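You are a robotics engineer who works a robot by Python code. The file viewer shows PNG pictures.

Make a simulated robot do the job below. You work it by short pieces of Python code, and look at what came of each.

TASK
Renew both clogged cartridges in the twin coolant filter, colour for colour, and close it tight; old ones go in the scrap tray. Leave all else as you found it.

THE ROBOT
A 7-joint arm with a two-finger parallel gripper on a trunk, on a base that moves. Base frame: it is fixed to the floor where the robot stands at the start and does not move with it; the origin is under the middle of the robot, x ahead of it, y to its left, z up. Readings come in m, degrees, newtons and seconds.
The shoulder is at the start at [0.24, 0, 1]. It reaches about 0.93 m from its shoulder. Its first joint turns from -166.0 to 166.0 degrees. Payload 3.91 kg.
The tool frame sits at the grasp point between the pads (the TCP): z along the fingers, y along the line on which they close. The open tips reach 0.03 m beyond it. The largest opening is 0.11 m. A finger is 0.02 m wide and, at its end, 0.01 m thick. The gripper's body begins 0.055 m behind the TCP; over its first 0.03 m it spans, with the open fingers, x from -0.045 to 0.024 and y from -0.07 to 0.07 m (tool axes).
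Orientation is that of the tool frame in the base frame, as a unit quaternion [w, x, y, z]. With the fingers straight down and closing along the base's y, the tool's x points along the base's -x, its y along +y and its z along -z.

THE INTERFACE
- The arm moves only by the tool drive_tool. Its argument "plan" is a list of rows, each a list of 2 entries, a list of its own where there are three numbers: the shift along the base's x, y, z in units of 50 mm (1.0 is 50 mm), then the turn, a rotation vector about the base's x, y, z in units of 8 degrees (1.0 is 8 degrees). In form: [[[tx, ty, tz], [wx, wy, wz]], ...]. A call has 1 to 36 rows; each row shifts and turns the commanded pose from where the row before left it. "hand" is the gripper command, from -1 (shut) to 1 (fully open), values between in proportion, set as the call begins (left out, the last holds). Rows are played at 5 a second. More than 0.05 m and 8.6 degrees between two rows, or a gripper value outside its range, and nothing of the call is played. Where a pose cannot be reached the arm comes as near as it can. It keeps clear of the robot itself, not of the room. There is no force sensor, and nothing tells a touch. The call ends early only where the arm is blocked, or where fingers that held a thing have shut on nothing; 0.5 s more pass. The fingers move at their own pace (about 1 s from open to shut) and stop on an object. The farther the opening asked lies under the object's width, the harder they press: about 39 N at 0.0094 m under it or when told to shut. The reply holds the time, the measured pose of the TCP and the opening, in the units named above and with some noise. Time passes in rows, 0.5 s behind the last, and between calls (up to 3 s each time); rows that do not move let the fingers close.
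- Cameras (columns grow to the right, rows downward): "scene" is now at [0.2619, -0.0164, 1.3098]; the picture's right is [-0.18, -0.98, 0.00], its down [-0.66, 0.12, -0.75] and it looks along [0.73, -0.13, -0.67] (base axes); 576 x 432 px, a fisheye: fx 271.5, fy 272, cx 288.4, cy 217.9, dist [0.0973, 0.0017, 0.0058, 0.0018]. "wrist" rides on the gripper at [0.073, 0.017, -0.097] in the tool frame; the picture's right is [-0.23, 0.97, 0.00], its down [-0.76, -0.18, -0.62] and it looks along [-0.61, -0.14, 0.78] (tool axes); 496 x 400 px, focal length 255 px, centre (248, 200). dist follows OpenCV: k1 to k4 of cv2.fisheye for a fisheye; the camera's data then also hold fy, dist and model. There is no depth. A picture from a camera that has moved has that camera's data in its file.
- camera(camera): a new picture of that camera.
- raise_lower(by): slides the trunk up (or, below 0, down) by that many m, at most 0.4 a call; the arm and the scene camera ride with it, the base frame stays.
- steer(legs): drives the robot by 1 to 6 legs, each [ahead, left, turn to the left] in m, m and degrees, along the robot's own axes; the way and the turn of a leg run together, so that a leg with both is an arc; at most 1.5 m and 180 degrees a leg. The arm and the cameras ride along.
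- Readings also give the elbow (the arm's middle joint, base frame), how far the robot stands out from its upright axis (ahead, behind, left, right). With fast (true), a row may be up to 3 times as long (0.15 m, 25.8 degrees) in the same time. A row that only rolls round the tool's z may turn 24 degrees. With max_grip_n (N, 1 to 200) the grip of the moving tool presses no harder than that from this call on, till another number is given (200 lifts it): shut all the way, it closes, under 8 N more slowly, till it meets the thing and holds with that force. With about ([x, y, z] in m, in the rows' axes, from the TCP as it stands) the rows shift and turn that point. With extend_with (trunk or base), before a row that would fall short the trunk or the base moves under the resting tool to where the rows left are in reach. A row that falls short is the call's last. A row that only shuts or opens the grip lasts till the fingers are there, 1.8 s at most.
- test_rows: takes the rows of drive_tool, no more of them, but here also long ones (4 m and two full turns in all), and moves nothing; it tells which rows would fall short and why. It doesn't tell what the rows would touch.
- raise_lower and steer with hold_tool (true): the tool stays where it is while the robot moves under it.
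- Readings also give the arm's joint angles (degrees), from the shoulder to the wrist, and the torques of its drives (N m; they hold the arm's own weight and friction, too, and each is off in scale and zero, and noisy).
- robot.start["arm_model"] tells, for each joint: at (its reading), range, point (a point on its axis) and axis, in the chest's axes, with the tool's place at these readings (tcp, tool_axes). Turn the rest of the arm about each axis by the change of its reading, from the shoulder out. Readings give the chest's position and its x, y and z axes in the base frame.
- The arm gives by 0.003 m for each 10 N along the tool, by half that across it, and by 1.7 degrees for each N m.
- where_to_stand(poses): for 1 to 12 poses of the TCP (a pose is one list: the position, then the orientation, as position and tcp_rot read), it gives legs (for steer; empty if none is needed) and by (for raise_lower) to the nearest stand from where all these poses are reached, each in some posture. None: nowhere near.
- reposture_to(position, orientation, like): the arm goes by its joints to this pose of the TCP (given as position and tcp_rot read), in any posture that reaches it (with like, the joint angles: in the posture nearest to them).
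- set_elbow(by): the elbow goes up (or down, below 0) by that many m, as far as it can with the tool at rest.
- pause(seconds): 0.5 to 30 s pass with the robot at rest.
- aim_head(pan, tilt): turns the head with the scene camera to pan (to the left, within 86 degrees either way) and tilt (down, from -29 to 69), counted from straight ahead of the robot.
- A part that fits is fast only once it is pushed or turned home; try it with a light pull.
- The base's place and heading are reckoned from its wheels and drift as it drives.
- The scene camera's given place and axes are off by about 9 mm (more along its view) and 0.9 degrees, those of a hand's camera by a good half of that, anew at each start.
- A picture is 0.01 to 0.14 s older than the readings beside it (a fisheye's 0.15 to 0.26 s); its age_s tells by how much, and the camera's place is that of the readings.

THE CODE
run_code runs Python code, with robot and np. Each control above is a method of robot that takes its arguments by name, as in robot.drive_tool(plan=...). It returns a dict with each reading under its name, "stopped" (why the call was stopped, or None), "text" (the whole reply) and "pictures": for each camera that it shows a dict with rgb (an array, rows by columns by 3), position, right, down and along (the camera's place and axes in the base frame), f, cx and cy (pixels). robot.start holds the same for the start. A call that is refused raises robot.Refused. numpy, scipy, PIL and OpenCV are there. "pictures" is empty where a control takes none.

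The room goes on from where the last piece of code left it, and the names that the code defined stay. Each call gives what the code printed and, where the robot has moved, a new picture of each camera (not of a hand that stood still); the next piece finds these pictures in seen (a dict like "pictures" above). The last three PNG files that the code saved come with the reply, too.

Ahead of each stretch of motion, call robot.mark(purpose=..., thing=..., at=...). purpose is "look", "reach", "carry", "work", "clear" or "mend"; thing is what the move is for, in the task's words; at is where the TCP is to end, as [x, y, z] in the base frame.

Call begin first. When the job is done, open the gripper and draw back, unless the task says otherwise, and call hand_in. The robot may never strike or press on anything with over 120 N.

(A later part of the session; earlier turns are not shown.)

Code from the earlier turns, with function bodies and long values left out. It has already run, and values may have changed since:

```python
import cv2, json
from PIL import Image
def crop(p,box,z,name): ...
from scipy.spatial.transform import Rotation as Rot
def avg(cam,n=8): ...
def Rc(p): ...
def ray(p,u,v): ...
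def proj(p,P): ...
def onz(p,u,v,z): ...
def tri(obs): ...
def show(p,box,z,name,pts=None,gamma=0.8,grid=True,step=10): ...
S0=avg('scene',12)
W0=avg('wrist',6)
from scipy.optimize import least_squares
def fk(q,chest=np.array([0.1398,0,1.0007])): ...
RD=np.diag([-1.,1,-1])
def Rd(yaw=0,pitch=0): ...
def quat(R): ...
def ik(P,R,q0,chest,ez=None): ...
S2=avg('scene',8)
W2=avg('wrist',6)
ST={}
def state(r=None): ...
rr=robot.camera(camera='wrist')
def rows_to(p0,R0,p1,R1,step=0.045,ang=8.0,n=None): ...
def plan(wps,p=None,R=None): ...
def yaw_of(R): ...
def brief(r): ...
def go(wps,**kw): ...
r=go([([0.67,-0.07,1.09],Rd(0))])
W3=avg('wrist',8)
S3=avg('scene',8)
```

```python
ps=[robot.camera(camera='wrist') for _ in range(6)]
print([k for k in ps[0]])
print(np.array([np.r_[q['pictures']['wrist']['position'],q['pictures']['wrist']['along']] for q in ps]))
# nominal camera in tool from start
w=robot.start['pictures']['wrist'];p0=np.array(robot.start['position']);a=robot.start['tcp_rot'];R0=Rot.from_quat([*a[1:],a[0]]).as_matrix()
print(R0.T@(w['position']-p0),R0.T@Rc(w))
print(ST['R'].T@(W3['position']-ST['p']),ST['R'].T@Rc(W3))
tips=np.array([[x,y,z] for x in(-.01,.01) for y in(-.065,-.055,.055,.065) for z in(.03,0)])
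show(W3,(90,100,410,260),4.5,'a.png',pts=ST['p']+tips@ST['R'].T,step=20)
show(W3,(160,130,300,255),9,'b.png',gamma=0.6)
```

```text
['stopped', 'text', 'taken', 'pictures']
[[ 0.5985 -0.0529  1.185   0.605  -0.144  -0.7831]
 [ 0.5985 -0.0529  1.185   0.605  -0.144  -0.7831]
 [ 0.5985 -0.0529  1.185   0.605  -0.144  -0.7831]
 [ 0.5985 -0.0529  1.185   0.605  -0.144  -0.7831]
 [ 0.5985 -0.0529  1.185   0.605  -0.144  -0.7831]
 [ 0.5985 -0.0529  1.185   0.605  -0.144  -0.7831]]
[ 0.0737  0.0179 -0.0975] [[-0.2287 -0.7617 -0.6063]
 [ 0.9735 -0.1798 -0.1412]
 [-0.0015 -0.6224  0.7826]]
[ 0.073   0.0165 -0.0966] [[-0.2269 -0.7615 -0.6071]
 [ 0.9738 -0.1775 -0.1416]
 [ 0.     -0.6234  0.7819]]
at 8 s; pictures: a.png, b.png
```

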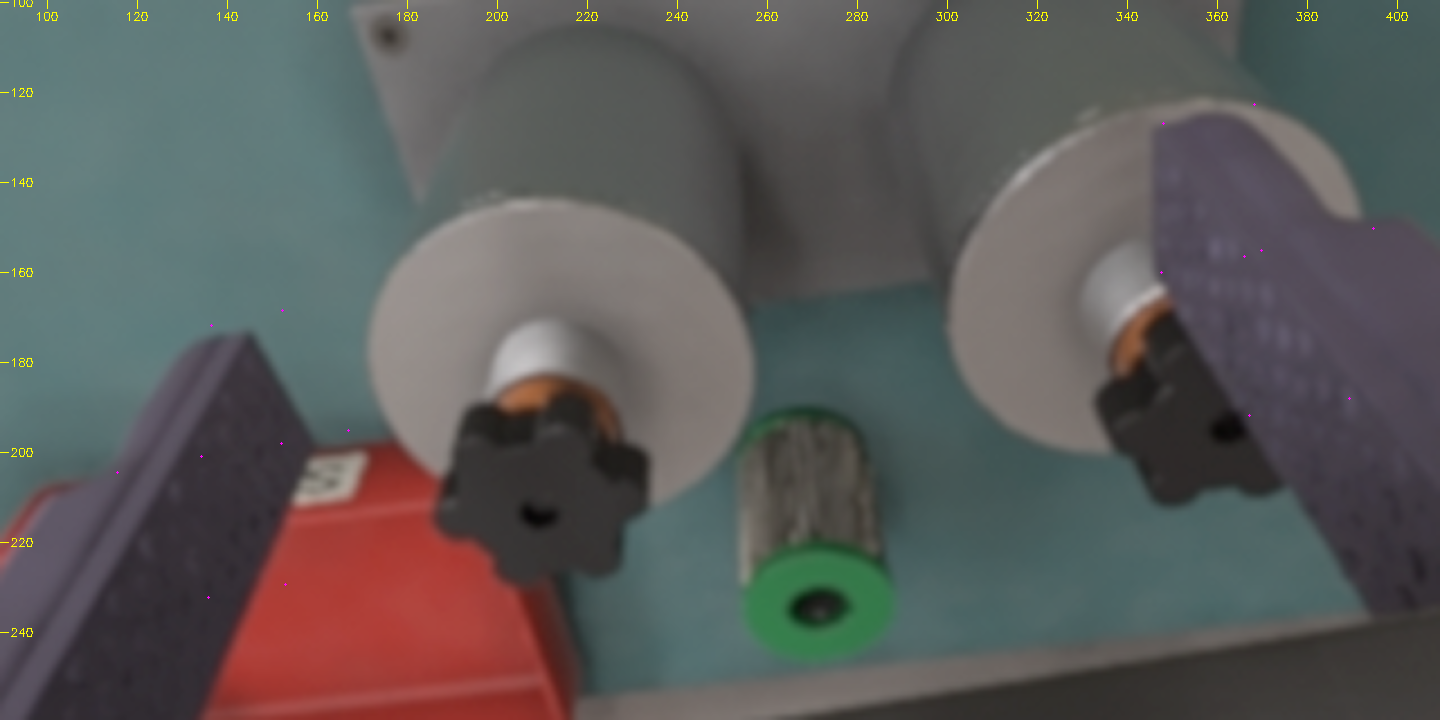

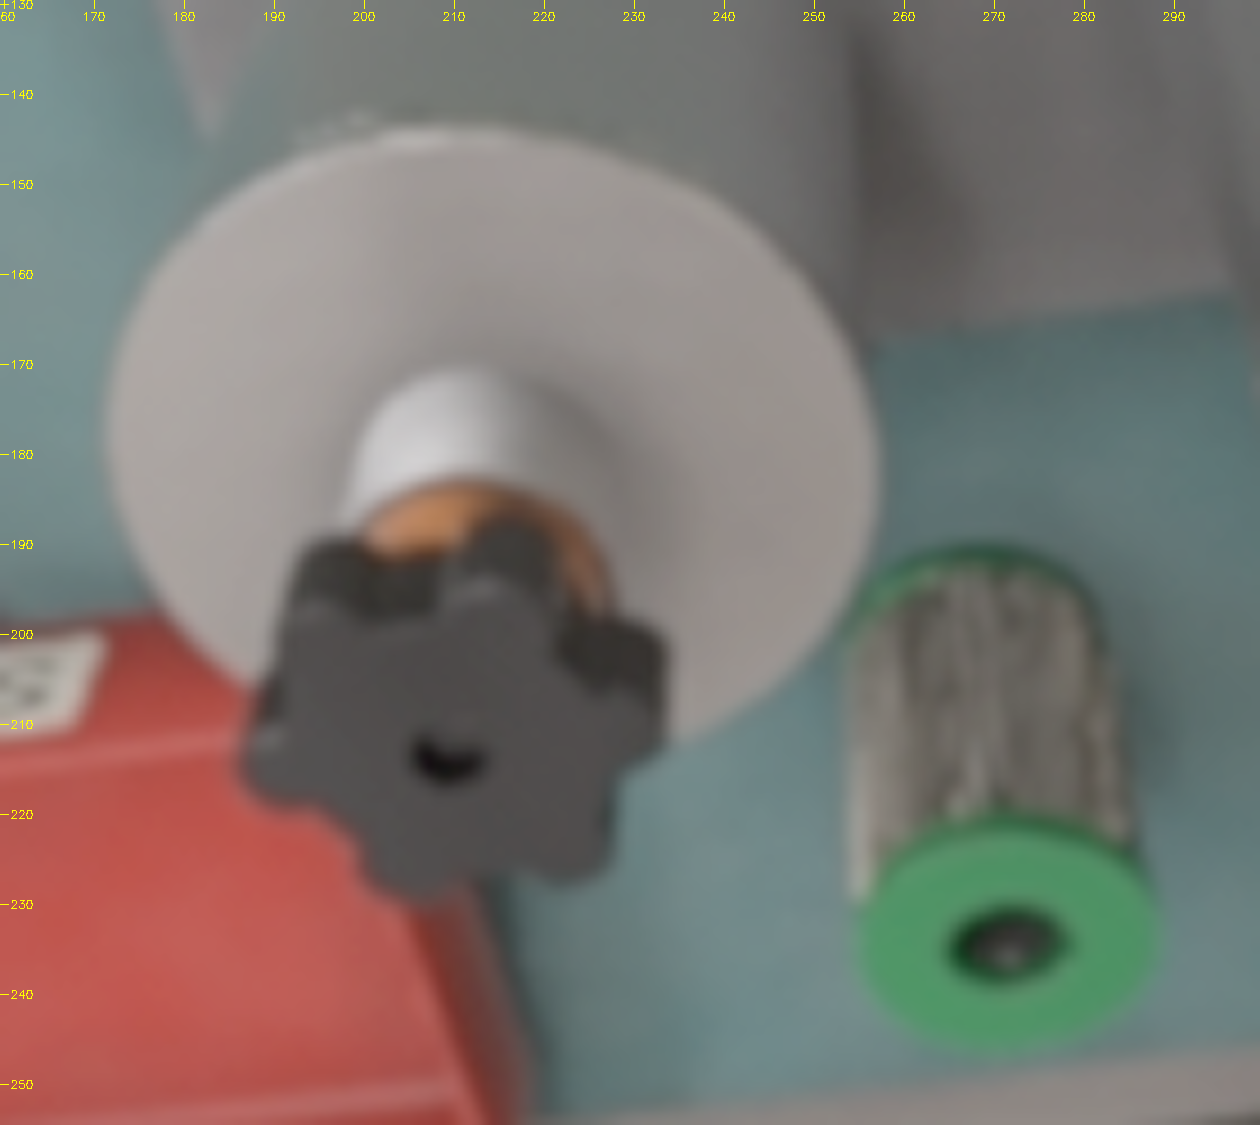

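```python
a_=np.radians(13.12);sn=0.6231;cs=np.sqrt(1-sn**2)
TC=np.array([0.075*np.cos(a_),0.075*np.sin(a_),-0.097])
RC=np.array([[-np.sin(a_),np.cos(a_),0],[-cs*np.cos(a_),-cs*np.sin(a_),-sn],[-sn*np.cos(a_),-sn*np.sin(a_),cs]]).T
def orth(M): u,_,v=np.linalg.svd(M);return u@v
def tool_of(w):
    R=orth(Rc(w))@RC.T; return w['position']-R@TC,R
for w in(W0,W2,W3): print(tool_of(w)[0],yaw_of(tool_of(w)[1]),tool_of(w)[1][:,2])
CAL={'w':np.zeros(6),'s':np.zeros(6)}
def cor(p,c=None):
    if c is None: c=CAL['s' if p.get('model')=='fisheye' else 'w']
    R=orth(Rc(p));q=dict(p);q['position']=p['position']+R@c[:3];R2=R@Rot.from_rotvec(c[3:6]).as_matrix()
    q['right'],q['down'],q['along']=R2.T;return q
def blob(p,u,v,r=4):
    g=p['rgb'].astype(float).mean(2)
    for _ in range(3):
        ys,xs=np.mgrid[int(round(v))-r-1:int(round(v))+r+2,int(round(u))-r-1:int(round(u))+r+2]
        d=np.hypot(xs-u,ys-v);val=g[ys,xs];bg=np.percentile(val[(d>r-1)&(d<r+1)],30)
        w=np.clip(bg-val-0.25*(bg-val[d<r].min()),0,None)*(d<=r);u,v=(w*xs).sum()/w.sum(),(w*ys).sum()/w.sum()
    return round(u,2),round(v,2)
IM=dict(S0=S0,S2=S2,S3=S3,W0=W0,W2=W2,W3=W3)
OBS=[]
def ob(name,im,u,v,r=None,s=0.4):
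    if r: u,v=blob(IM[im],u,v,r)
    OBS.append((name,im,u,v,s))
ob('sFL','S0',219.2,249.4,3);ob('sFL','S3',246.2,265.7,3);ob('sFL','W2',475.5,133,4);ob('sFL','W3',361,76,6)
ob('sFR','S3',342.8,263.3,3);ob('sFR','W3',175.8,107.2,5)
ob('kA','S0',232.2,175.8);ob('kA','S3',262.2,206.3);ob('kA','W3',362.8,194.5,s=0.8)
ob('kB','S0',296.2,171);ob('kB','S3',328,205.5);ob('kB','W3',209.3,213.2)
ob('G','S0',270.6,179.2);ob('G','S2',298.5,188.5);ob('G','W3',271.5,234.5)
ob('Y','S0',176.2,174.6);ob('Y','S3',200.8,173.6)
ob('tFR','S0',424.5,262,s=1);ob('tFR','S3',440,287,s=1);ob('tFR','W0',254,221.5,s=1);ob('tFR','W2',238,130.7,s=1)
ob('tBR','S3',400,175,s=2);ob('tBR','W2',260.5,250,s=1)
names=sorted({o[0] for o in OBS})
X0=np.array([tri([(IM[o[1]],o[2],o[3]) for o in OBS if o[0]==n])[0] for n in names])
WT=dict(position=TC,right=RC[:,0],down=RC[:,1],along=RC[:,2],f=W3['f'],cx=248.,cy=200.)
FT=[((1,-1),145.3,173),((-1,-1),160,198.3),((1,1),345.8,127.3),((-1,1),346,161)]
def res(x):
    cw,cs_=x[:6],x[6:12];hw,tz=x[12:14];X=x[14:].reshape(-1,3);o=[cw[:3]/.003,cw[3:]/.006,cs_[:3]/.007,cs_[3:]/.01,[(hw-.01)/.001,(tz-.03)/.003]]
    C={k:cor(v,cs_ if k[0]=='S' else cw) for k,v in IM.items()}
    for n,im,u,v,s in OBS:o.append((proj(C[im],X[names.index(n)])[0]-[u,v])/s)
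    for (a,b),u,v in FT:o.append((proj(cor(WT,cw),np.array([a*hw,b*.055,tz]))[0]-[u,v])/1.0)
    return np.concatenate(o)
o=least_squares(res,np.r_[np.zeros(12),.01,.03,X0.ravel()],x_scale=.001)
CAL['w'],CAL['s']=o.x[:6],o.x[6:12];print(o.x[:14],o.cost);PT=dict(zip(names,o.x[14:].reshape(-1,3)));print(PT);print(o.fun.round(1))
```

```text
[ 0.2909 -0.3762  1.1121] -0.09937090042678483 [-0.0004 -0.0004 -1.    ]
[ 0.4403 -0.3787  1.2616] -0.1365558801357819 [ 0.0008 -0.001  -1.    ]
[ 0.6713 -0.0702  1.0879] -0.22794492476876385 [-0.0016 -0.0001 -1.    ]
[ 0.0006 -0.      0.0026  0.0014  0.0082  0.0096 -0.0036  0.0032 -0.0013
  0.0137  0.0054  0.0137  0.0097  0.0274] 8.930156327087255
{'G': array([ 0.9028, -0.0823,  0.8929]), 'Y': array([0.9984, 0.1987, 0.8904]), 'kA': array([0.7528, 0.0146, 1.0092]), 'kB': array([ 0.7386, -0.1193,  1.012 ]), 'sFL': array([0.7073, 0.0699, 0.8424]), 'sFR': array([ 0.6899, -0.1688,  0.8384]), 'tBR': array([ 1.0291, -0.4682,  0.7897]), 'tFR': array([ 0.6028, -0.4322,  0.7936])}
[ 0.2 -0.   0.9  0.2  1.4  1.6 -0.5  0.5 -0.2  1.4  0.5  1.4 -0.3 -0.9
  0.3  0.5 -0.2 -0.4  0.3  0.1 -0.1 -0.   0.1 -0.   0.  -0.   0.1 -0.1
 -0.3  0.5 -0.1  0.3  0.4 -0.  -0.7  0.2 -0.1  0.1  0.3 -0.3 -0.1 -0.8
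  0.  -0.6  0.1 -0.  -0.1  0.   0.7  0.4 -0.5  0.5 -0.5  0.1  0.8  0.7
  0.  -0.1  0.  -0.  -0.2 -0.9  0.3  0.1  0.2  0.7 -0.2 -0.1]
at 8 s; pictures: none, as the robot has not moved
```

```python
def rect(p,c,z,half=0.04,n=480,gamma=0.6,circles=(),cal=True):
    # top view: up = +x, left = +y
    s=np.linspace(half,-half,n);XX,YY=np.meshgrid(c[0]+s,c[1]+s,indexing='ij')
    uv=proj(cor(p) if cal else p,np.stack([XX.ravel(),YY.ravel(),np.full(n*n,z)],1)).astype(np.float32).reshape(n,n,2)
    im=cv2.remap(p['rgb'],uv[...,0],uv[...,1],cv2.INTER_CUBIC);im=(255*(im/255.)**gamma).astype(np.uint8)
    k=(n-1)/2/half;m=(n-1)/2
    for i in range(-int(half*100),int(half*100)+1):
        for j in range(-int(half*100),int(half*100)+1):
            cv2.circle(im,(int(round(m+i*.01*k)),int(round(m+j*.01*k))),2 if i==j==0 else 1,(255,255,0),-1)
    for r in circles: cv2.circle(im,(int(m*16),int(m*16)),int(r*k*16),(255,0,255),1,cv2.LINE_AA,4)
    return im
def save(ims,name): Image.fromarray(np.hstack(ims)).save(name)
save([rect(S2,PT['kA'],1.009),rect(W3,PT['kA'],1.009),rect(W3,PT['kB'],1.012)],'a.png')
```

```text
at 8 s; pictures: a.png
```

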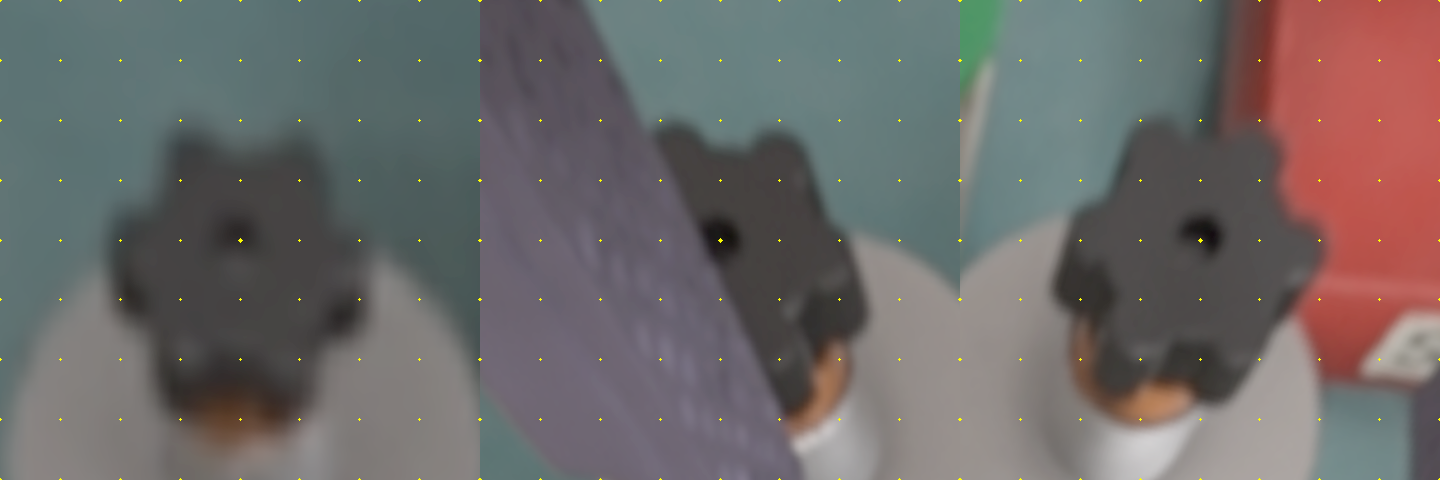

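```python
def sync():
    w=robot.camera(camera='wrist')['pictures']['wrist'];ST['p'],ST['R']=tool_of(w);return w
def hand(w): return float(np.clip(w/0.055-1,-1,1))
def brief(r):
    ST['r']=r;sync();p,R=ST['p'],ST['R']
    print('t',r['t'],'p',p,'rd',r['position'],'yaw %.1f'%yaw_of(R),'z',R[:2,2],'w',r['grip_width'],'stop',r['stopped'],'\n   q',r['joint angles'],'tq',r['joint torques'],'elb',r['elbow'])
sync()
robot.mark(purpose='reach',thing='filter knob (green side)',at=[0.753,0.0146,1.05])
r=go([([0.735,-0.002,1.07],Rd(-24)),([0.753,0.0146,1.05],Rd(-34))],hand=hand(0.07))
W4=avg('wrist',8);S4=avg('scene',8)
show(W4,(130,20,390,260),4.5,'a.png',step=20,gamma=.6)
save([rect(W4,PT['kA'],1.009,n=700)],'b.png')
print(r['text'])
```

```text
t 9.4 p [0.7531 0.0144 1.0531] rd [0.7523, 0.014, 1.0545] yaw -33.6 z [-0.0031 -0.0013] w 0.0699 stop None 
   q [-66.9, 95.1, 74.0, 127.9, 75.9, 99.4, 150.6] tq [0.29, 13.25, -7.05, -0.25, 0.1, 0.07, -0.07] elb [0.5629, 0.3155, 1.1926]
t: 9.4
position: [0.7523, 0.014, 1.0545]
tcp_rot: [-0.001, 0.289, 0.957, 0.0]
grip_width: 0.0699
joint angles: [-66.9, 95.1, 74.0, 127.9, 75.9, 99.4, 150.6]
joint torques: [0.29, 13.25, -7.05, -0.25, 0.1, 0.07, -0.07]
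elbow: [0.5629, 0.3155, 1.1926]
joints allow a turn about the tool's z of: [20.0, -190.0]
trunk travel left (down, up): [-0.664, 0.018]
robot x, y, heading: [0.1493, 0.0004, 0.0]
stands out: [0.654, 0.34, 0.381, 0.34]
chest position: [0.2902, -0.0013, 1.1499]
chest axes: [[1.0, -0.0022, 0.0001], [0.0022, 1.0, 0.0002], [-0.0001, -0.0002, 1.0]]
head pan, tilt: [-5.0, 54.0]
at 9 s; pictures: scene, wrist, a.png, b.png
```

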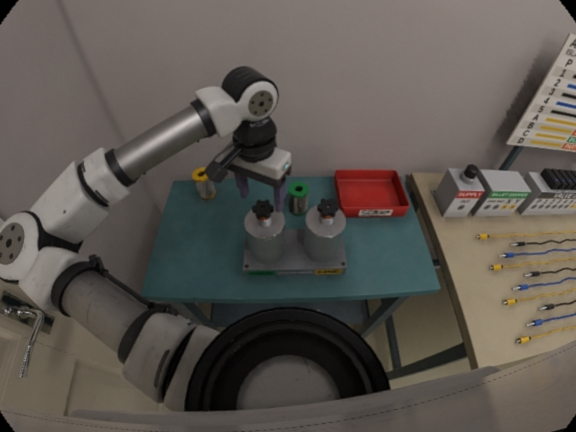

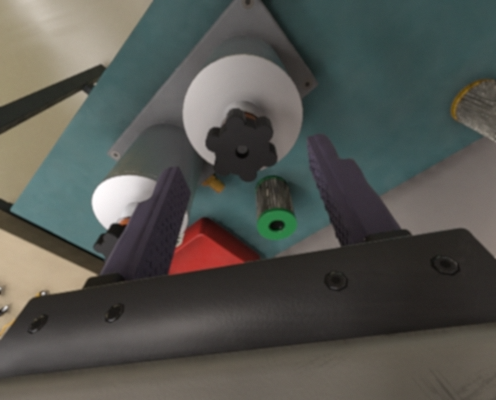

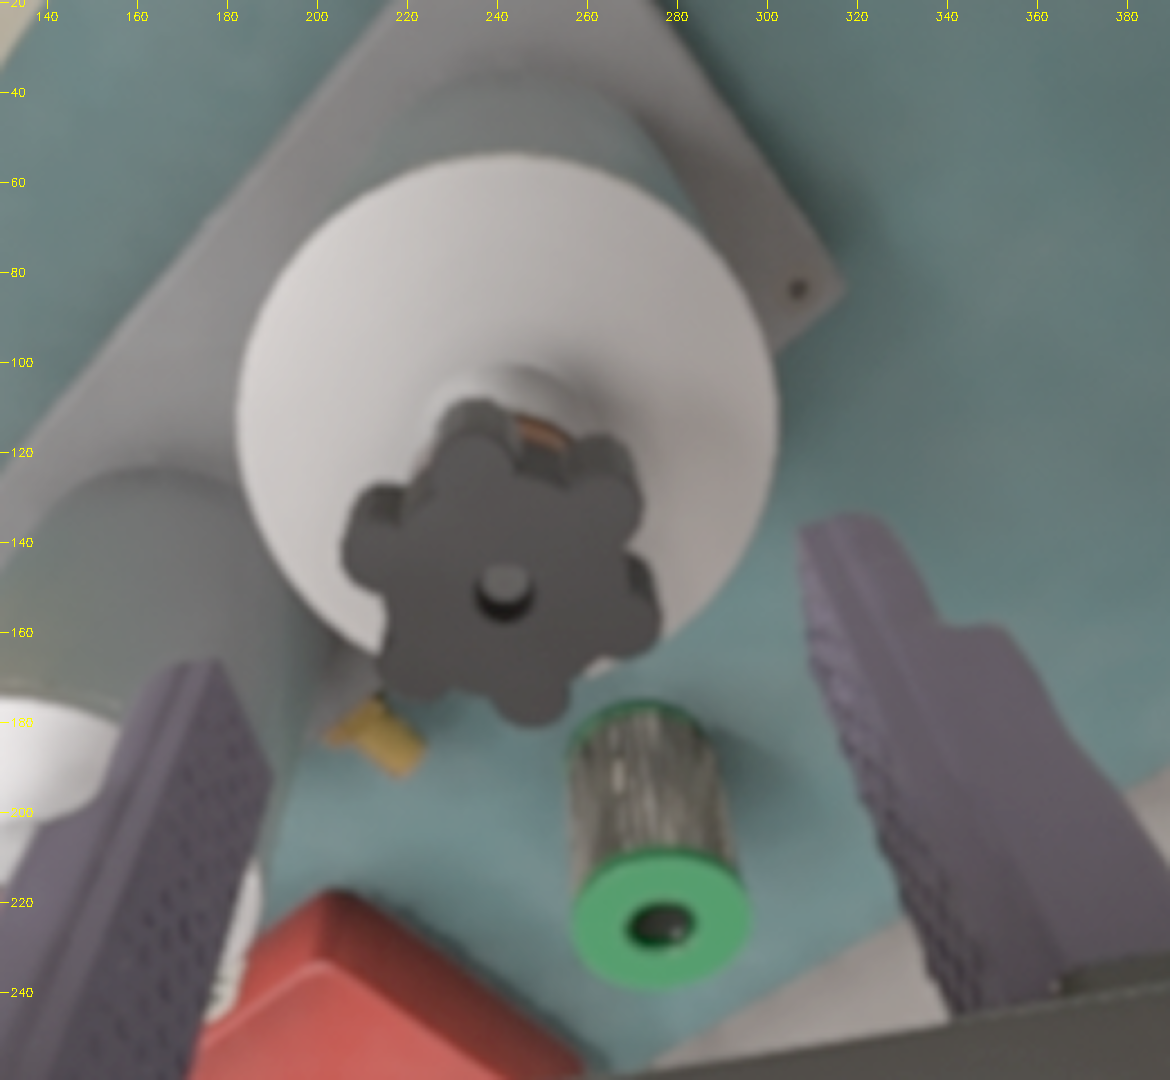

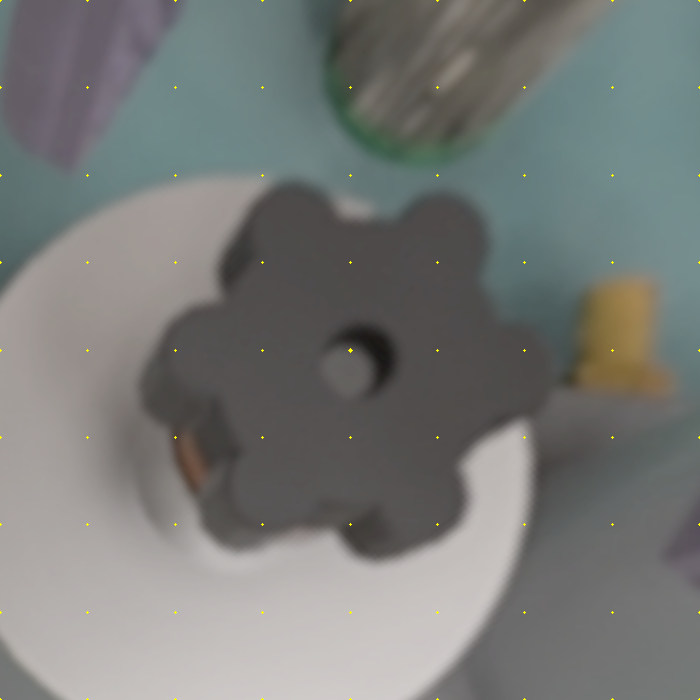

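```python
for i in range(4):
    r=robot.pause(seconds=0.5);w=sync()
    print(r['t'],ST['p'],'%.2f'%yaw_of(ST['R']),ST['R'][:2,2],r['position'],r['tcp_rot'],r['joint angles'],r['chest position'],r['elbow'],blob(w,307,83.8,4))
print(blob(W4,307,83.8,4))
```

```text
9.9 [0.7531 0.0143 1.0533] -33.53 [-0.002 -0.001] [0.7522, 0.0139, 1.0546] [0.0, 0.289, 0.957, 0.0] [-66.9, 95.1, 74.0, 128.0, 75.9, 99.4, 150.5] [0.2903, -0.0011, 1.1499] [0.5634, 0.3155, 1.1896] (np.float64(306.86), np.float64(83.75))
10.4 [0.7531 0.0143 1.0532] -33.52 [-0.0021 -0.001 ] [0.7522, 0.0139, 1.0546] [0.0, 0.289, 0.957, 0.0] [-66.9, 95.1, 74.0, 128.0, 75.9, 99.4, 150.5] [0.2903, -0.0011, 1.1499] [0.5634, 0.3155, 1.1896] (np.float64(306.9), np.float64(83.72))
10.9 [0.7531 0.0143 1.0533] -33.51 [-0.0021 -0.0011] [0.7522, 0.0139, 1.0546] [0.0, 0.289, 0.957, 0.0] [-66.9, 95.1, 74.0, 128.0, 75.9, 99.4, 150.5] [0.2903, -0.0011, 1.1499] [0.5634, 0.3155, 1.1896] (np.float64(306.89), np.float64(83.69))
11.4 [0.7531 0.0143 1.0533] -33.51 [-0.0022 -0.0012] [0.7522, 0.0139, 1.0546] [0.0, 0.289, 0.957, 0.0] [-66.9, 95.1, 74.0, 128.0, 75.9, 99.4, 150.5] [0.2903, -0.0011, 1.1499] [0.5634, 0.3155, 1.1896] (np.float64(306.9), np.float64(83.69))
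(np.float64(306.87), np.float64(83.84))
at 11 s; pictures: scene, wrist
```

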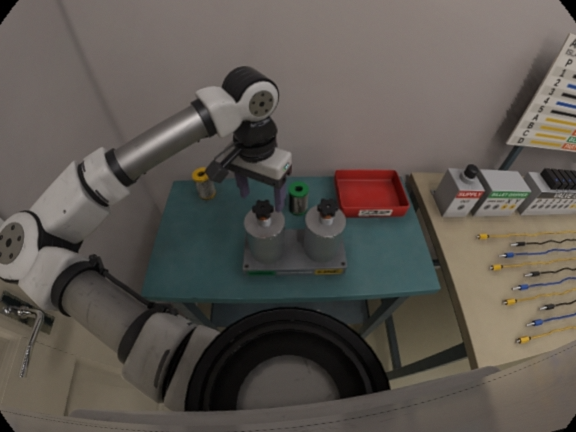

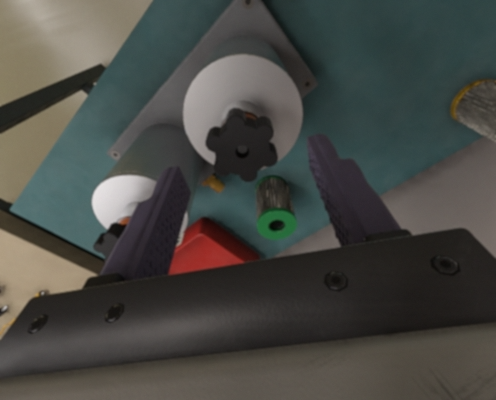

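```python
from scipy.ndimage import map_coordinates,gaussian_filter
W4=avg('wrist',8);IM['W4']=W4;IM['S4']=S4
def circ(c,r,a=None):
    if a is None:a=np.arange(0,360,6)
    a=np.radians(a);return np.stack([c[0]+r*np.cos(a),c[1]+r*np.sin(a),np.full(len(a),c[2])],1)
def edges(p,c,r,a=None,span=3,thr=3):
    if a is None:a=np.arange(0,360,5)
    q=cor(p);uv=proj(q,circ(c,r,a));t=proj(q,circ(c,r,np.array(a)+1.))-uv;n=np.stack([t[:,1],-t[:,0]],1);n/=np.linalg.norm(n,axis=1)[:,None]
    im=gaussian_filter(p['rgb'].astype(float),(.5,.5,0));s=np.arange(-span,span+.01,.1);out=[]
    for u,nn in zip(uv,n):
        if not(4<u[0]<im.shape[1]-4 and 4<u[1]<im.shape[0]-4):continue
        L=u+s[:,None]*nn;v=np.stack([map_coordinates(im[...,k],[L[:,1],L[:,0]],order=1) for k in range(3)],1)
        g=np.linalg.norm(gaussian_filter(np.gradient(v,axis=0),(5,0),mode='nearest'),axis=1)*10;i=g.argmax()
        if 2<i<len(s)-3 and g[i]>thr:out.append(L[i])
    return np.array(out)
def rays(p,uv):
    uv=np.atleast_2d(uv).astype(float)
    if p.get('model')=='fisheye':
        K=np.array([[p['f'],0,p['cx']],[0,p['fy'],p['cy']],[0,0,1]]);xy=cv2.fisheye.undistortPoints(uv[None].copy(),K,np.array(p['dist']))[0]
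    else: xy=(uv-[p['cx'],p['cy']])/p['f']
    return np.c_[xy,np.ones(len(xy))]@Rc(p).T
def cres(q,uv,c,r):
    d=rays(q,uv);t=(c[2]-q['position'][2])/d[:,2];P=q['position']+d*t[:,None]
    return (np.hypot(P[:,0]-c[0],P[:,1]-c[1])-r)*q['f']/t
def fitcirc(ps,c,r,a=None,fixz=False,fixr=False,span=4,thr=3):
    x=np.r_[c,r].astype(float);x0=x.copy()
    for sp in(span,2.5,1.5):
        E=[edges(p,x[:3],x[3],a,sp,thr) for p in ps]
        f=lambda x:np.r_[np.concatenate([cres(cor(p),e,x[:3],x[3]) for p,e in zip(ps,E) if len(e)])]
        free=[0,1]+([] if fixz else [2])+([] if fixr else [3])
        def g(y): xx=x0.copy();xx[free]=y;return f(xx)
        o=least_squares(g,x[free],loss='cauchy',f_scale=.4,x_scale=.001);x[free]=o.x
    return x,[e[np.abs(cres(cor(p),e,x[:3],x[3]))<.7] if len(e) else e for p,e in zip(ps,E)],np.median(np.abs(o.fun))
for n,p,uv in(('A',W4,[(242,53.5),(182,112),(302.5,112),(211,163),(280,157)]),('A',W3,[(300.3,172),(356,121.5),(333,200),(316,138.5),(391,145)]),('B',W3,[(171.3,178),(210,143.5),(257.3,183),(235,212),(187,206)])):
    uv=np.array(uv)
    for z in(0.95,0.96):
        o=least_squares(lambda x:cres(cor(p),uv,[x[0],x[1],z],x[2]),[.75,0 if n=='A' else -.12,.04],x_scale=.001);print(n,z,o.x,o.fun)
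print(tri([(cor(W4),276.3,225),(cor(W3),271.5,234.5),(cor(S2),298.5,188.5)]))
print(tri([(cor(W4),241.7,151.2),(cor(W3),362.8,194.5),(cor(S0),232.2,175.8)]))
show(W4,(90,0,330,170),5.5,'a.png',gamma=.6)
show(S4,(180,155,420,285),6,'b.png',gamma=.7)
```

```text
A 0.95 [0.7538 0.0105 0.0472] [-0.3221 -0.0386  0.8319  0.4869 -0.9565]
A 0.96 [0.7513 0.0134 0.0448] [-0.3221 -0.0386  0.8319  0.4869 -0.9565]
A 0.95 [0.7593 0.0176 0.0471] [-0.0209  0.2513  0.0965 -0.1669 -0.1601]
A 0.96 [0.7524 0.0146 0.045 ] [-0.0209  0.2513  0.0965 -0.1669 -0.1601]
B 0.95 [ 0.7482 -0.1233  0.0475] [-0.4327  0.2502 -0.1612 -0.0307  0.3745]
B 0.96 [ 0.7419 -0.1203  0.0454] [-0.4327  0.2502 -0.1612 -0.0307  0.3745]
(array([ 0.9016, -0.0823,  0.8942]), [array([-0.2, -0.3]), array([-0. , -0.2]), array([ 0. , -0.3])])
(array([0.751 , 0.0143, 1.0105]), [array([ 0.3, -0. ]), array([ 0.1, -0.4]), array([ 0.1, -0.1])])
at 11 s; pictures: a.png, b.png
```

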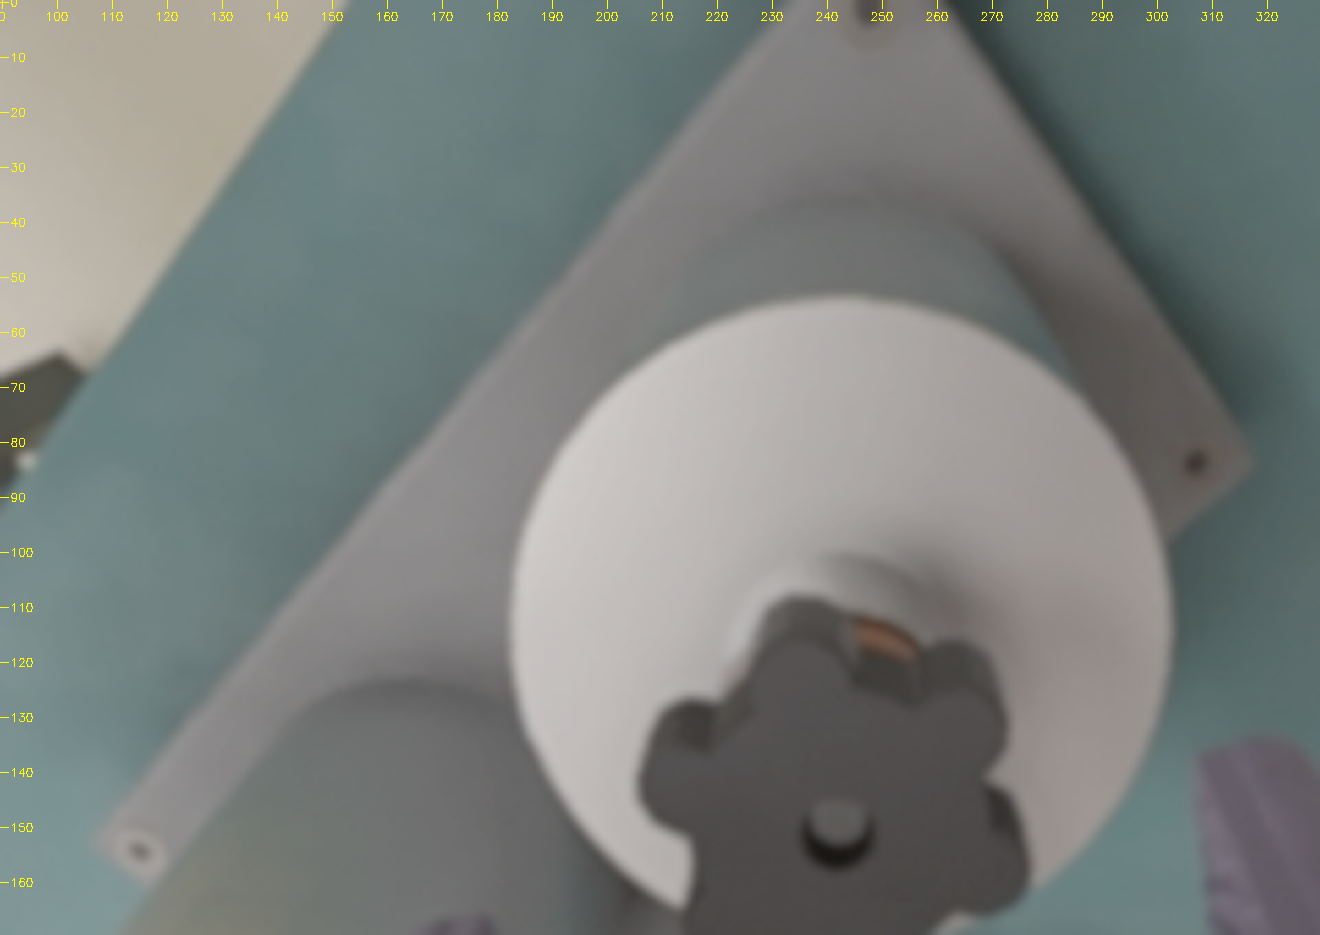

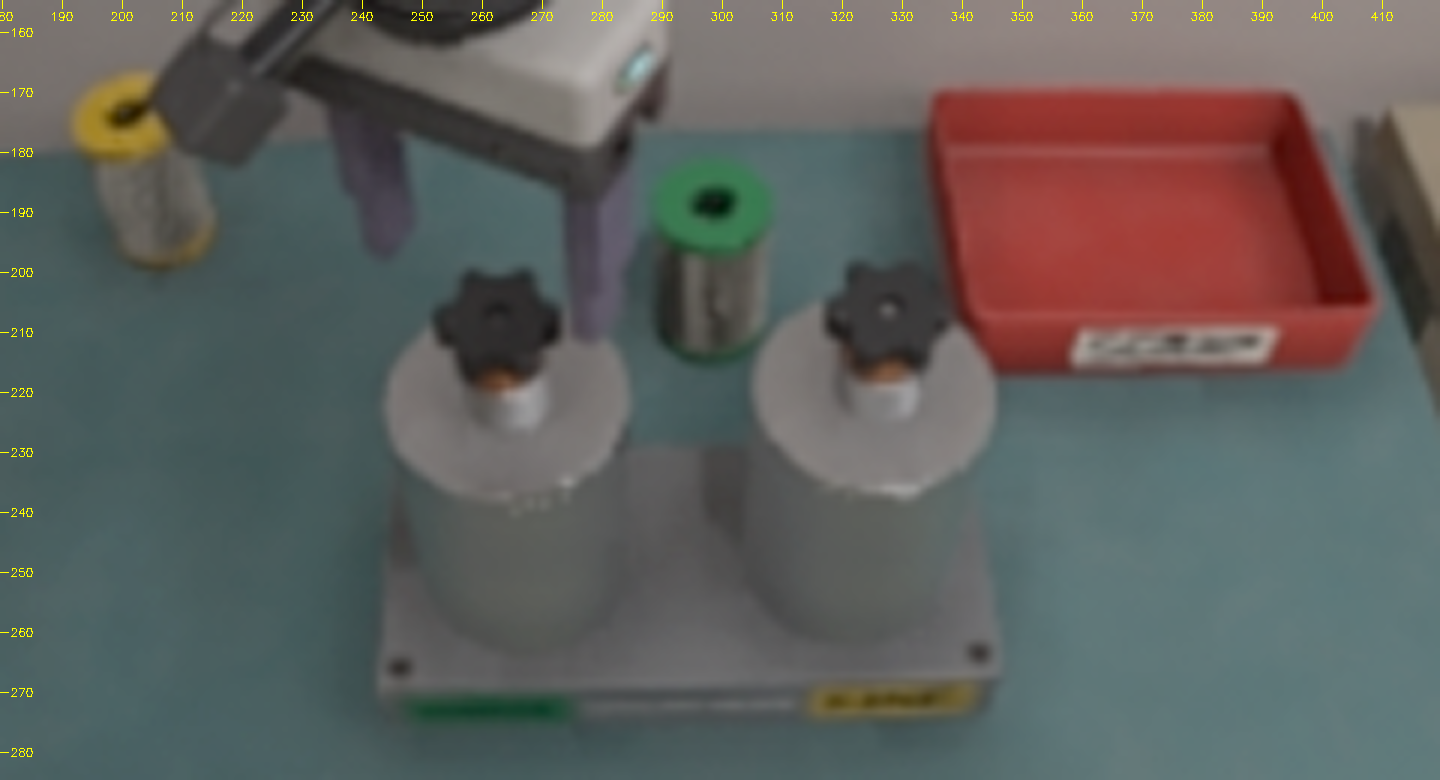

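```python
ob('sFR','W4',115,154.3,3);ob('sBL','W4',307,83.8,4);ob('sBR','W2',356.7,185.3,3);ob('kA','W4',241.8,151.0);ob('G','W4',276.3,225)
CO=[]  # (circle name, image, edge points)
G0={'rimA':[.7515,.0143,.961,.045],'rimB':[.741,-.12,.961,.045],'G':[.9016,-.0823,.894,.0275]}
def addc(n,im,a=None,c=None,span=4):
    c=G0[n] if c is None else c
    x,E,m=fitcirc([IM[im]],c[:3],c[3],a,fixz=True,span=span);print(n,im,x,len(E[0]),round(m,2));CO.append((n,im,E[0]))
for im in('W3','W4','S4','S0'):addc('rimA',im,span=3)
for im in('W3','S4'):addc('rimB',im,span=3)
addc('rimB','W4',np.arange(150,290,4))
for im in('W3','W4'):addc('G',im,np.arange(-110,70,6),span=3)
FT2=[(a,b,.055,u,v) for (a,b),u,v in FT]+[(1,-1,.035,178.3,165.7),(-1,-1,.035,190.5,192),(1,1,.035,306.7,136.3)]
def BA(verbose=True,extra=None):
    global PT,IMC
    names=sorted({o[0] for o in OBS}|{'rimA','rimB'});ims=sorted({o[1] for o in OBS}|{c[1] for c in CO})
    X0=[]
    for n in names:
        if n in PT:X0.append(PT[n])
        elif n in G0:X0.append(G0[n][:3])
        else:
            o=[o for o in OBS if o[0]==n][0];X0.append(onz(cor(IM[o[1]]),o[2],o[3],.84))
    nI=len(ims)
    def unpack(x):return x[:6],x[6:12],x[12:16],x[16:16+6*nI].reshape(-1,6),dict(zip(names,x[16+6*nI:].reshape(-1,3)))
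    def cams(x):
        cw,cs_,_,D,_=unpack(x);return {k:cor(IM[k],(cs_ if k[0]=='S' else cw)+D[i]) for i,k in enumerate(ims)}
    def res(x):
        cw,cs_,(hw,tz,rr,rg),D,X=unpack(x);C=cams(x)
        o=[cw[:3]/.003,cw[3:]/.006,cs_[:3]/.007,cs_[3:]/.01,[(hw-.01)/.001,(tz-.03)/.003]]
        for i,k in enumerate(ims):o.append(D[i]/(np.r_[[.002]*3,[.003]*3] if k in('S0','W0') else np.r_[[.0006]*3,[.0012]*3]))
        for n,im,u,v,s in OBS:o.append((proj(C[im],X[n])[0]-[u,v])/s)
        for n,im,E in CO:o.append(cres(C[im],E,X[n],rr if n[0]=='r' else rg)/(.3*np.sqrt(len(E)/6)))
        for a,b,y,u,v in FT2:o.append((proj(cor(WT,cw),np.array([a*hw,b*y,tz]))[0]-[u,v])/1.0)
        o.append([(X[n][2]-X['sFL'][2])/.0002 for n in('sFR','sBL','sBR')]);o.append([(X[a][2]-X[b][2])/.0003 for a,b in(('rimA','rimB'),('G','Y'),('kA','kB'))])
        o.append((X['sFL']+X['sBR']-X['sFR']-X['sBL'])[:2]/.0003)
        o.append((X['kA']-X['rimA'])[:2]/.0005);o.append((X['kB']-X['rimB'])[:2]/.0005)
        return np.concatenate(o)
    o=least_squares(res,np.r_[CAL['w'],CAL['s'],.01,.028,.045,.0275,np.zeros(6*nI),np.ravel(X0)],x_scale=.001,loss='soft_l1',f_scale=1.5,max_nfev=30)
    cw,cs_,g,D,PT=unpack(o.x);CAL['w'],CAL['s']=cw,cs_;IMC=cams(o.x)
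    sd=np.sqrt(np.diag(np.linalg.inv(o.jac.T@o.jac)))
    print('cw',cw,'sd',sd[:6],'\ncs',cs_,'g',g,'cost',o.cost)
    if verbose:
        for n in names:print(n,PT[n],unpack(sd)[4][n])
        for i,k in enumerate(ims):print(k,D[i])
BA()
```

```text
rimA W3 [0.7516 0.0143 0.961  0.0449] 51 0.21
rimA W4 [0.7518 0.0134 0.961  0.0448] 60 0.19
rimA S4 [0.752  0.0144 0.961  0.0449] 54 0.19
rimA S0 [0.752  0.0147 0.961  0.0448] 56 0.13
rimB W3 [ 0.7412 -0.12    0.961   0.0449] 57 0.19
rimB S4 [ 0.7412 -0.1201  0.961   0.045 ] 56 0.17
rimB W4 [ 0.7427 -0.1219  0.961   0.0462] 26 0.08
G W3 [ 0.9038 -0.0824  0.894   0.0266] 28 0.13
G W4 [ 0.9022 -0.0831  0.894   0.0279] 29 0.12
cw [0.0008 0.001  0.0034 0.0115 0.0064 0.0124] sd [0.0004 0.0015 0.0019 0.003  0.0022 0.0023] 
cs [-0.0022  0.0014 -0.0024  0.008   0.0039  0.0148] g [0.0095 0.0279 0.045  0.0277] cost 29.727939412502767
G [ 0.9027 -0.0831  0.8892] [0.0015 0.0011 0.0033]
Y [0.9956 0.1985 0.8892] [0.0032 0.002  0.0033]
kA [0.7514 0.0141 1.0078] [0.0008 0.0006 0.0026]
kB [ 0.7404 -0.121   1.0077] [0.0008 0.0009 0.0026]
rimA [0.7516 0.0141 0.9587] [0.0008 0.0006 0.0027]
rimB [ 0.7406 -0.121   0.9588] [0.0007 0.0008 0.0027]
sBL [0.8053 0.0622 0.8399] [0.0011 0.0009 0.003 ]
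sBR [ 0.7858 -0.1767  0.8399] [0.0012 0.0011 0.003 ]
sFL [0.706  0.0706 0.8399] [0.001  0.0009 0.003 ]
sFR [ 0.6865 -0.1683  0.8399] [0.001  0.0011 0.003 ]
tBR [ 1.0267 -0.469   0.7826] [0.0172 0.0054 0.0157]
tFR [ 0.5989 -0.4323  0.7921] [0.0035 0.0024 0.0055]
S0 [ 0.0003  0.0008 -0.0013 -0.0003  0.0007  0.0007]
S2 [ 0.     -0.0001 -0.      0.0004  0.0001 -0.    ]
S3 [-0.0001  0.0001  0.0001 -0.0002 -0.0002  0.0001]
S4 [ 0.     -0.      0.      0.      0.0001 -0.    ]
W0 [-0.0004  0.0004 -0.     -0.0005 -0.0005  0.0001]
W2 [ 0.0002  0.0002  0.0001 -0.0004  0.0003  0.0001]
W3 [-0.0005  0.0002 -0.0003  0.0003 -0.0006 -0.0003]
W4 [ 0.0002 -0.0005  0.0001  0.0006  0.0004  0.0005]
at 11 s; pictures: none, as the robot has not moved
```

```python
def prof(q,c,uv,r):
    # height where the ray meets the near side of a cylinder radius r about c
    d=rays(q,uv)[0];o=q['position'][:2]-np.array(c[:2]);A=d[:2]@d[:2];B=o@d[:2];C=o@o-r*r;D=B*B-A*C
    return round(q['position'][2]+d[2]*(-B-np.sqrt(max(D,0)))/A,4)
def tang(q,c,uv):
    d=rays(q,uv)[0];o=q['position'][:2]-np.array(c[:2]);t=-(o@d[:2])/(d[:2]@d[:2]);return round(np.linalg.norm(o+t*d[:2]),4),round(q['position'][2]+t*d[2],4)
q=IMC['W3'];c=PT['kB']
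print('boss r',tang(q,c,(198.7,182)),'washer r',tang(q,c,(227.8,197)))
print('boss bottom',prof(q,c,(211.5,170.5),.015),'boss top',prof(q,c,(211,181.8),.015),'washer top',prof(q,c,(211,184),.014))
print('lobe bottom/top',prof(q,c,(216,187),.0215),prof(q,c,(215,194),.0215))
print('bowl bottom',prof(q,c,(220,104.7),.045), prof(IMC['W4'],PT['kA'],(245,35.5),.045))
print('G bottom',prof(q,PT['G'],(268.5,189.7),.0277),prof(IMC['W4'],PT['G'],(272,175),.0277))
def side(q,p,c,z0,z1,half=.05,k=6000,gamma=.6):
    d=np.array(c[:2])-q['position'][:2];d/=np.linalg.norm(d);e=np.array([d[1],-d[0]])
    zs=np.arange(z1,z0,-1/k);ss=np.arange(-half,half,1/k);Z,S=np.meshgrid(zs,ss,indexing='ij')
    uv=proj(q,np.stack([c[0]+S.ravel()*e[0],c[1]+S.ravel()*e[1],Z.ravel()],1)).astype(np.float32).reshape(*Z.shape,2)
    im=cv2.remap(p['rgb'],uv[...,0],uv[...,1],cv2.INTER_CUBIC);im=(255*(im/255.)**gamma).astype(np.uint8)
    for z in np.arange(np.ceil(z0*100)/100,z1,.01):
        y=int((z1-z)*k);cv2.putText(im,'%.2f'%z,(2,y+4),0,.4,(255,255,0),1)
        for s in np.arange(-.04,.041,.01):cv2.circle(im,(int((s+half)*k),y),1,(255,255,0) if abs(s)>1e-4 else(255,0,255),-1)
    return im
save([side(q,W3,c,.92,1.04,.04),side(IMC['S0'],S0,PT['kA'],.92,1.04,.04),side(IMC['W2'],W2,PT['kA'],.92,1.04,.04)],'a.png')
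```

```text
boss r (np.float64(0.016), np.float64(0.9641)) washer r (np.float64(0.0154), np.float64(0.981))
boss bottom 0.9578 boss top 0.9788 washer top 0.9811
lobe bottom/top 0.9955 1.006
bowl bottom 0.8416 0.8436
G bottom 0.8018 0.8024
at 11 s; pictures: a.png
```

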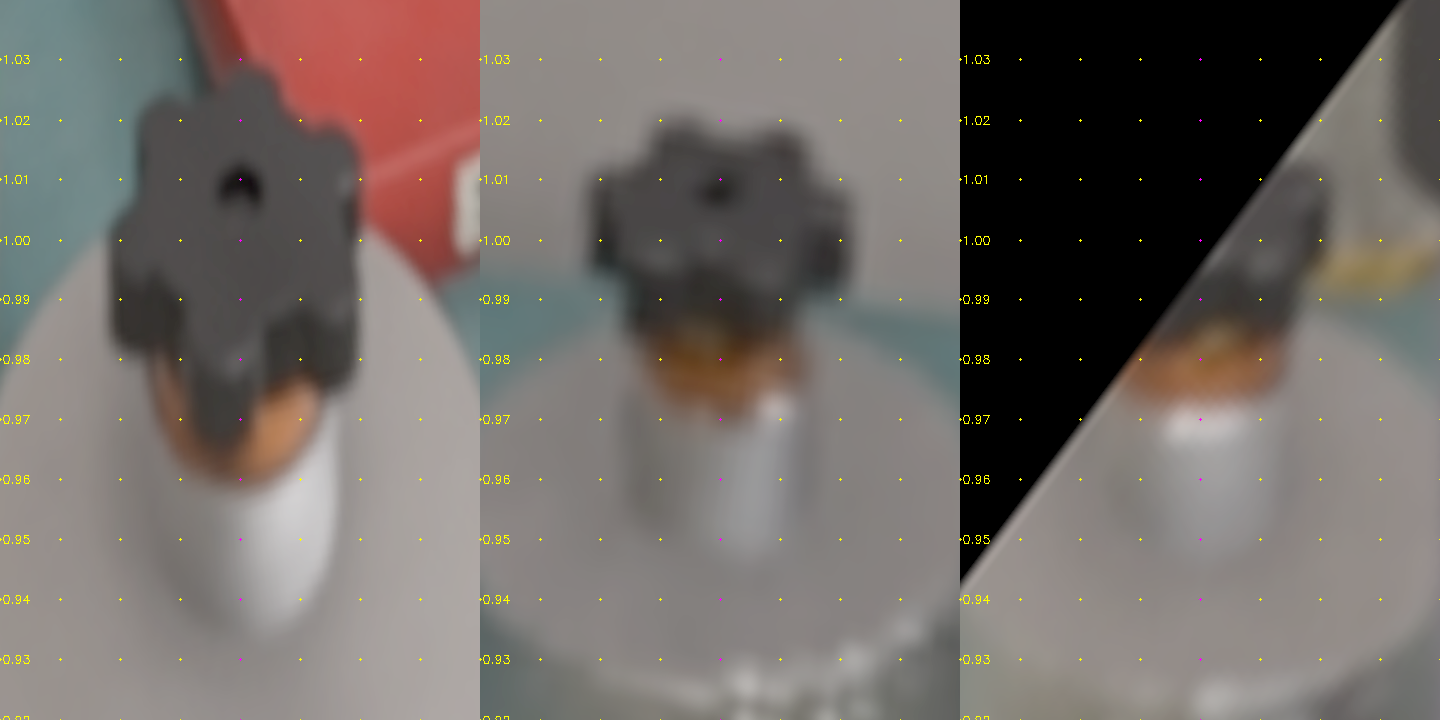

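```python
CMD={'p':np.array([0.7525,0.0144,1.053]),'yaw':-33.7}
Z=[[0,0,0],[0,0,0]]
def mk(wps):
    p,y=CMD['p'].copy(),CMD['yaw'];rows=[]
    for w in wps:
        P=p if w[0] is None else np.array(w[0],float);Y=y if len(w)<2 or w[1] is None else w[1];st=w[2] if len(w)>2 else .045
        d=P-p;lim=24 if np.linalg.norm(d)<1e-9 else 8.4
        if len(w)>3:lim=w[3]
        n=max(1,int(np.ceil(max(np.linalg.norm(d)/st,abs(Y-y)/lim)-1e-6)))
        rows+=[[(d/n/.05).tolist(),[0,0,(Y-y)/n/8]]]*n;p,y=P,Y
    return rows,p,y
def go(wps,**kw):
    rows,p,y=mk(wps);r=robot.drive_tool(plan=rows,**kw);CMD['p'],CMD['yaw']=p,y
    print('cmd',p,round(y,1));brief(r)
    if r['stopped']:print(r['text']);raise RuntimeError('stopped')
    return r
def grip(h,**kw):
    r=robot.drive_tool(plan=[Z],hand=h,**kw);brief(r);return r
robot.mark(purpose='reach',thing='filter knob (green side)',at=[0.7515,0.0141,1.018])
go([([0.7515,0.0141,1.018],-34.6,.018)])
IM['W5']=avg('wrist',6)
save([rect(IM['W5'],PT['kA'],1.0078,n=600)],'a.png')
grip(-1)
IM['W6']=avg('wrist',6)
show(IM['W6'],(140,60,360,260),5,'b.png',gamma=.6)
```

```text
cmd [0.7515 0.0141 1.018 ] -34.6
t 12.3 p [0.7512 0.0131 1.0164] rd [0.7508, 0.0139, 1.0171] yaw -34.7 z [-0.001  -0.0008] w 0.0699 stop None 
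   q [-67.4, 92.5, 78.6, 129.8, 80.6, 97.1, 151.2] tq [0.61, 13.24, -7.23, -0.08, -0.07, 0.14, -0.08] elb [0.5589, 0.3166, 1.1726]
t 13.7 p [0.7517 0.0132 1.0169] rd [0.7513, 0.0137, 1.0174] yaw -34.5 z [-0.0031  0.0008] w 0.0402 stop None 
   q [-67.3, 92.6, 78.6, 129.8, 80.6, 97.1, 151.1] tq [1.73, 12.5, -6.93, 0.59, -0.46, -0.25, -0.02] elb [0.5608, 0.3147, 1.1739]
at 14 s; pictures: scene, wrist, a.png, b.png
```

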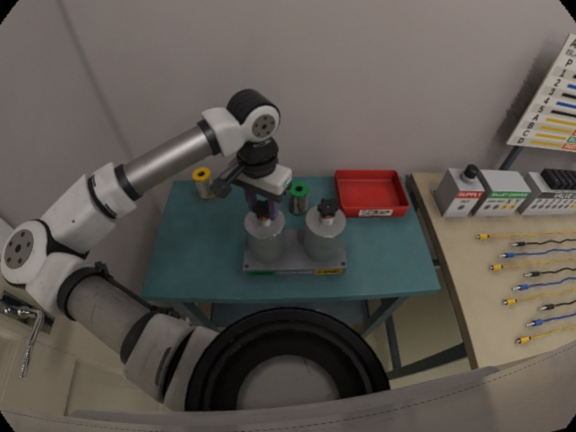

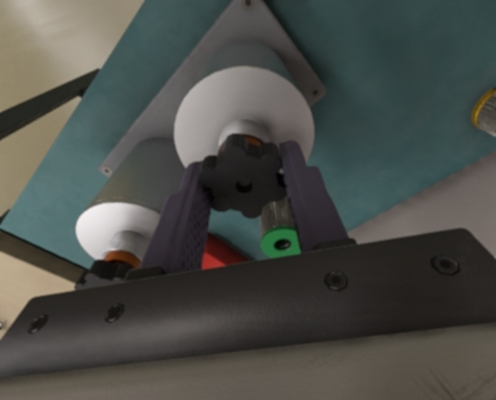

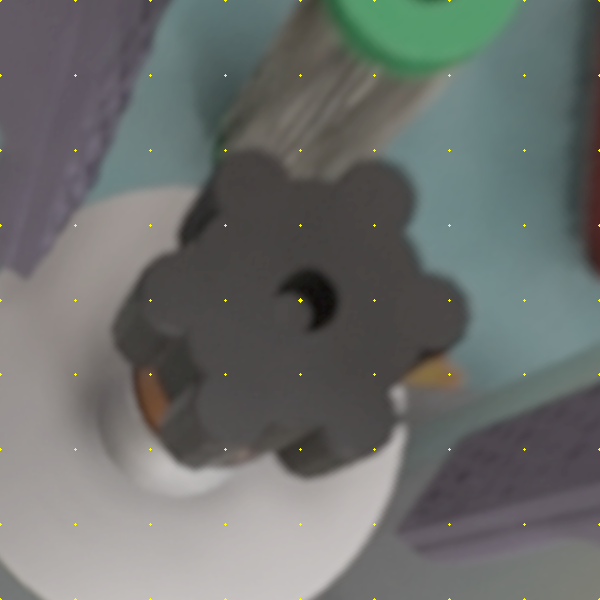

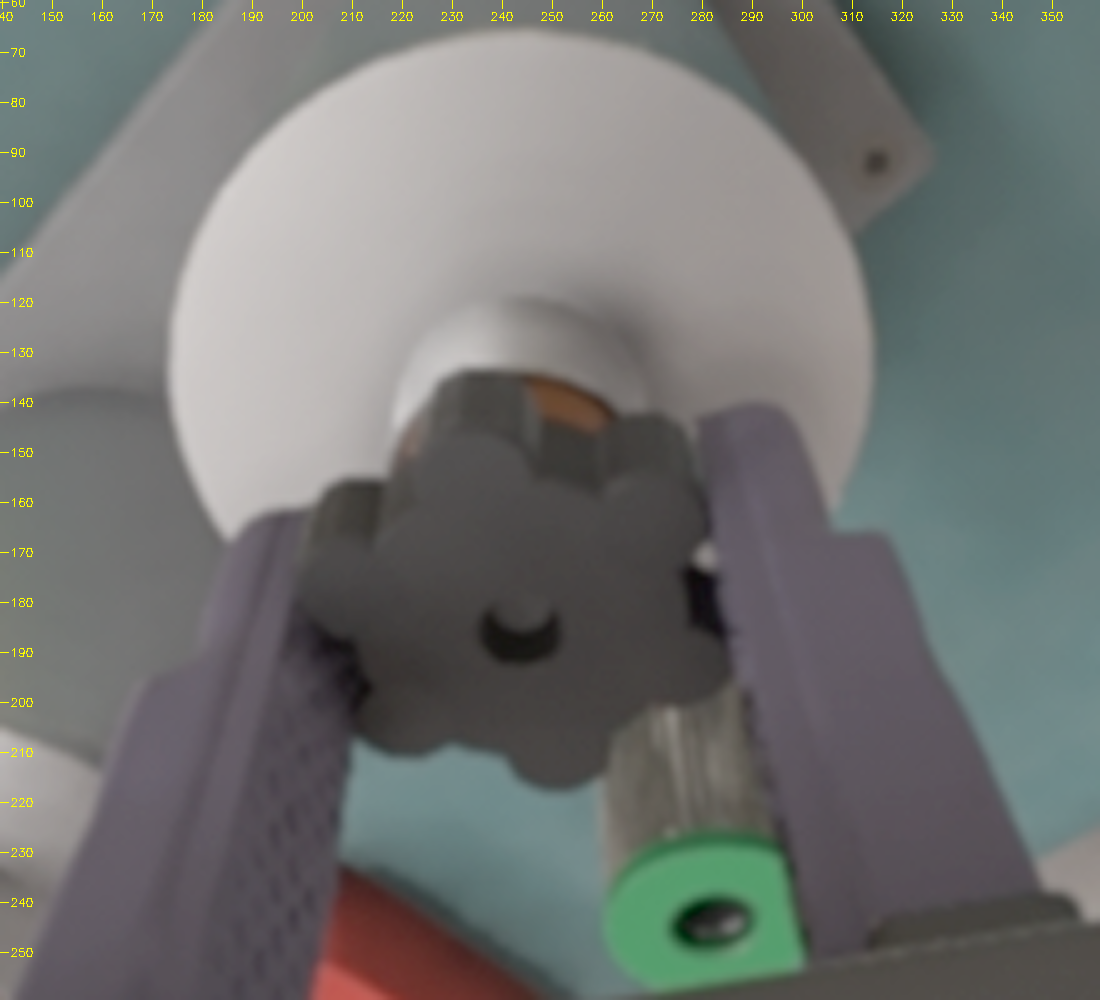

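```python
robot.mark(purpose='work',thing='filter knob (green side)',at=[0.7515,0.0141,1.018])
Y0=-34.6
go([(None,Y0+32,.045,8),(None,Y0+120)])
IM['W7']=avg('wrist',6)
show(IM['W7'],(140,60,360,260),5,'b.png',gamma=.6)
```

```text
cmd [0.7515 0.0141 1.018 ] 85.4
t 15.8 p [0.7514 0.0154 1.0161] rd [0.7499, 0.0163, 1.0176] yaw 85.4 z [ 0.0001 -0.0005] w 0.0402 stop None 
   q [-69.3, 102.5, 83.0, 129.9, 75.9, 87.2, 33.5] tq [2.07, 11.93, -7.79, 0.42, -0.63, -0.93, -0.07] elb [0.5463, 0.3132, 1.2327]
at 16 s; pictures: scene, wrist, b.png
```

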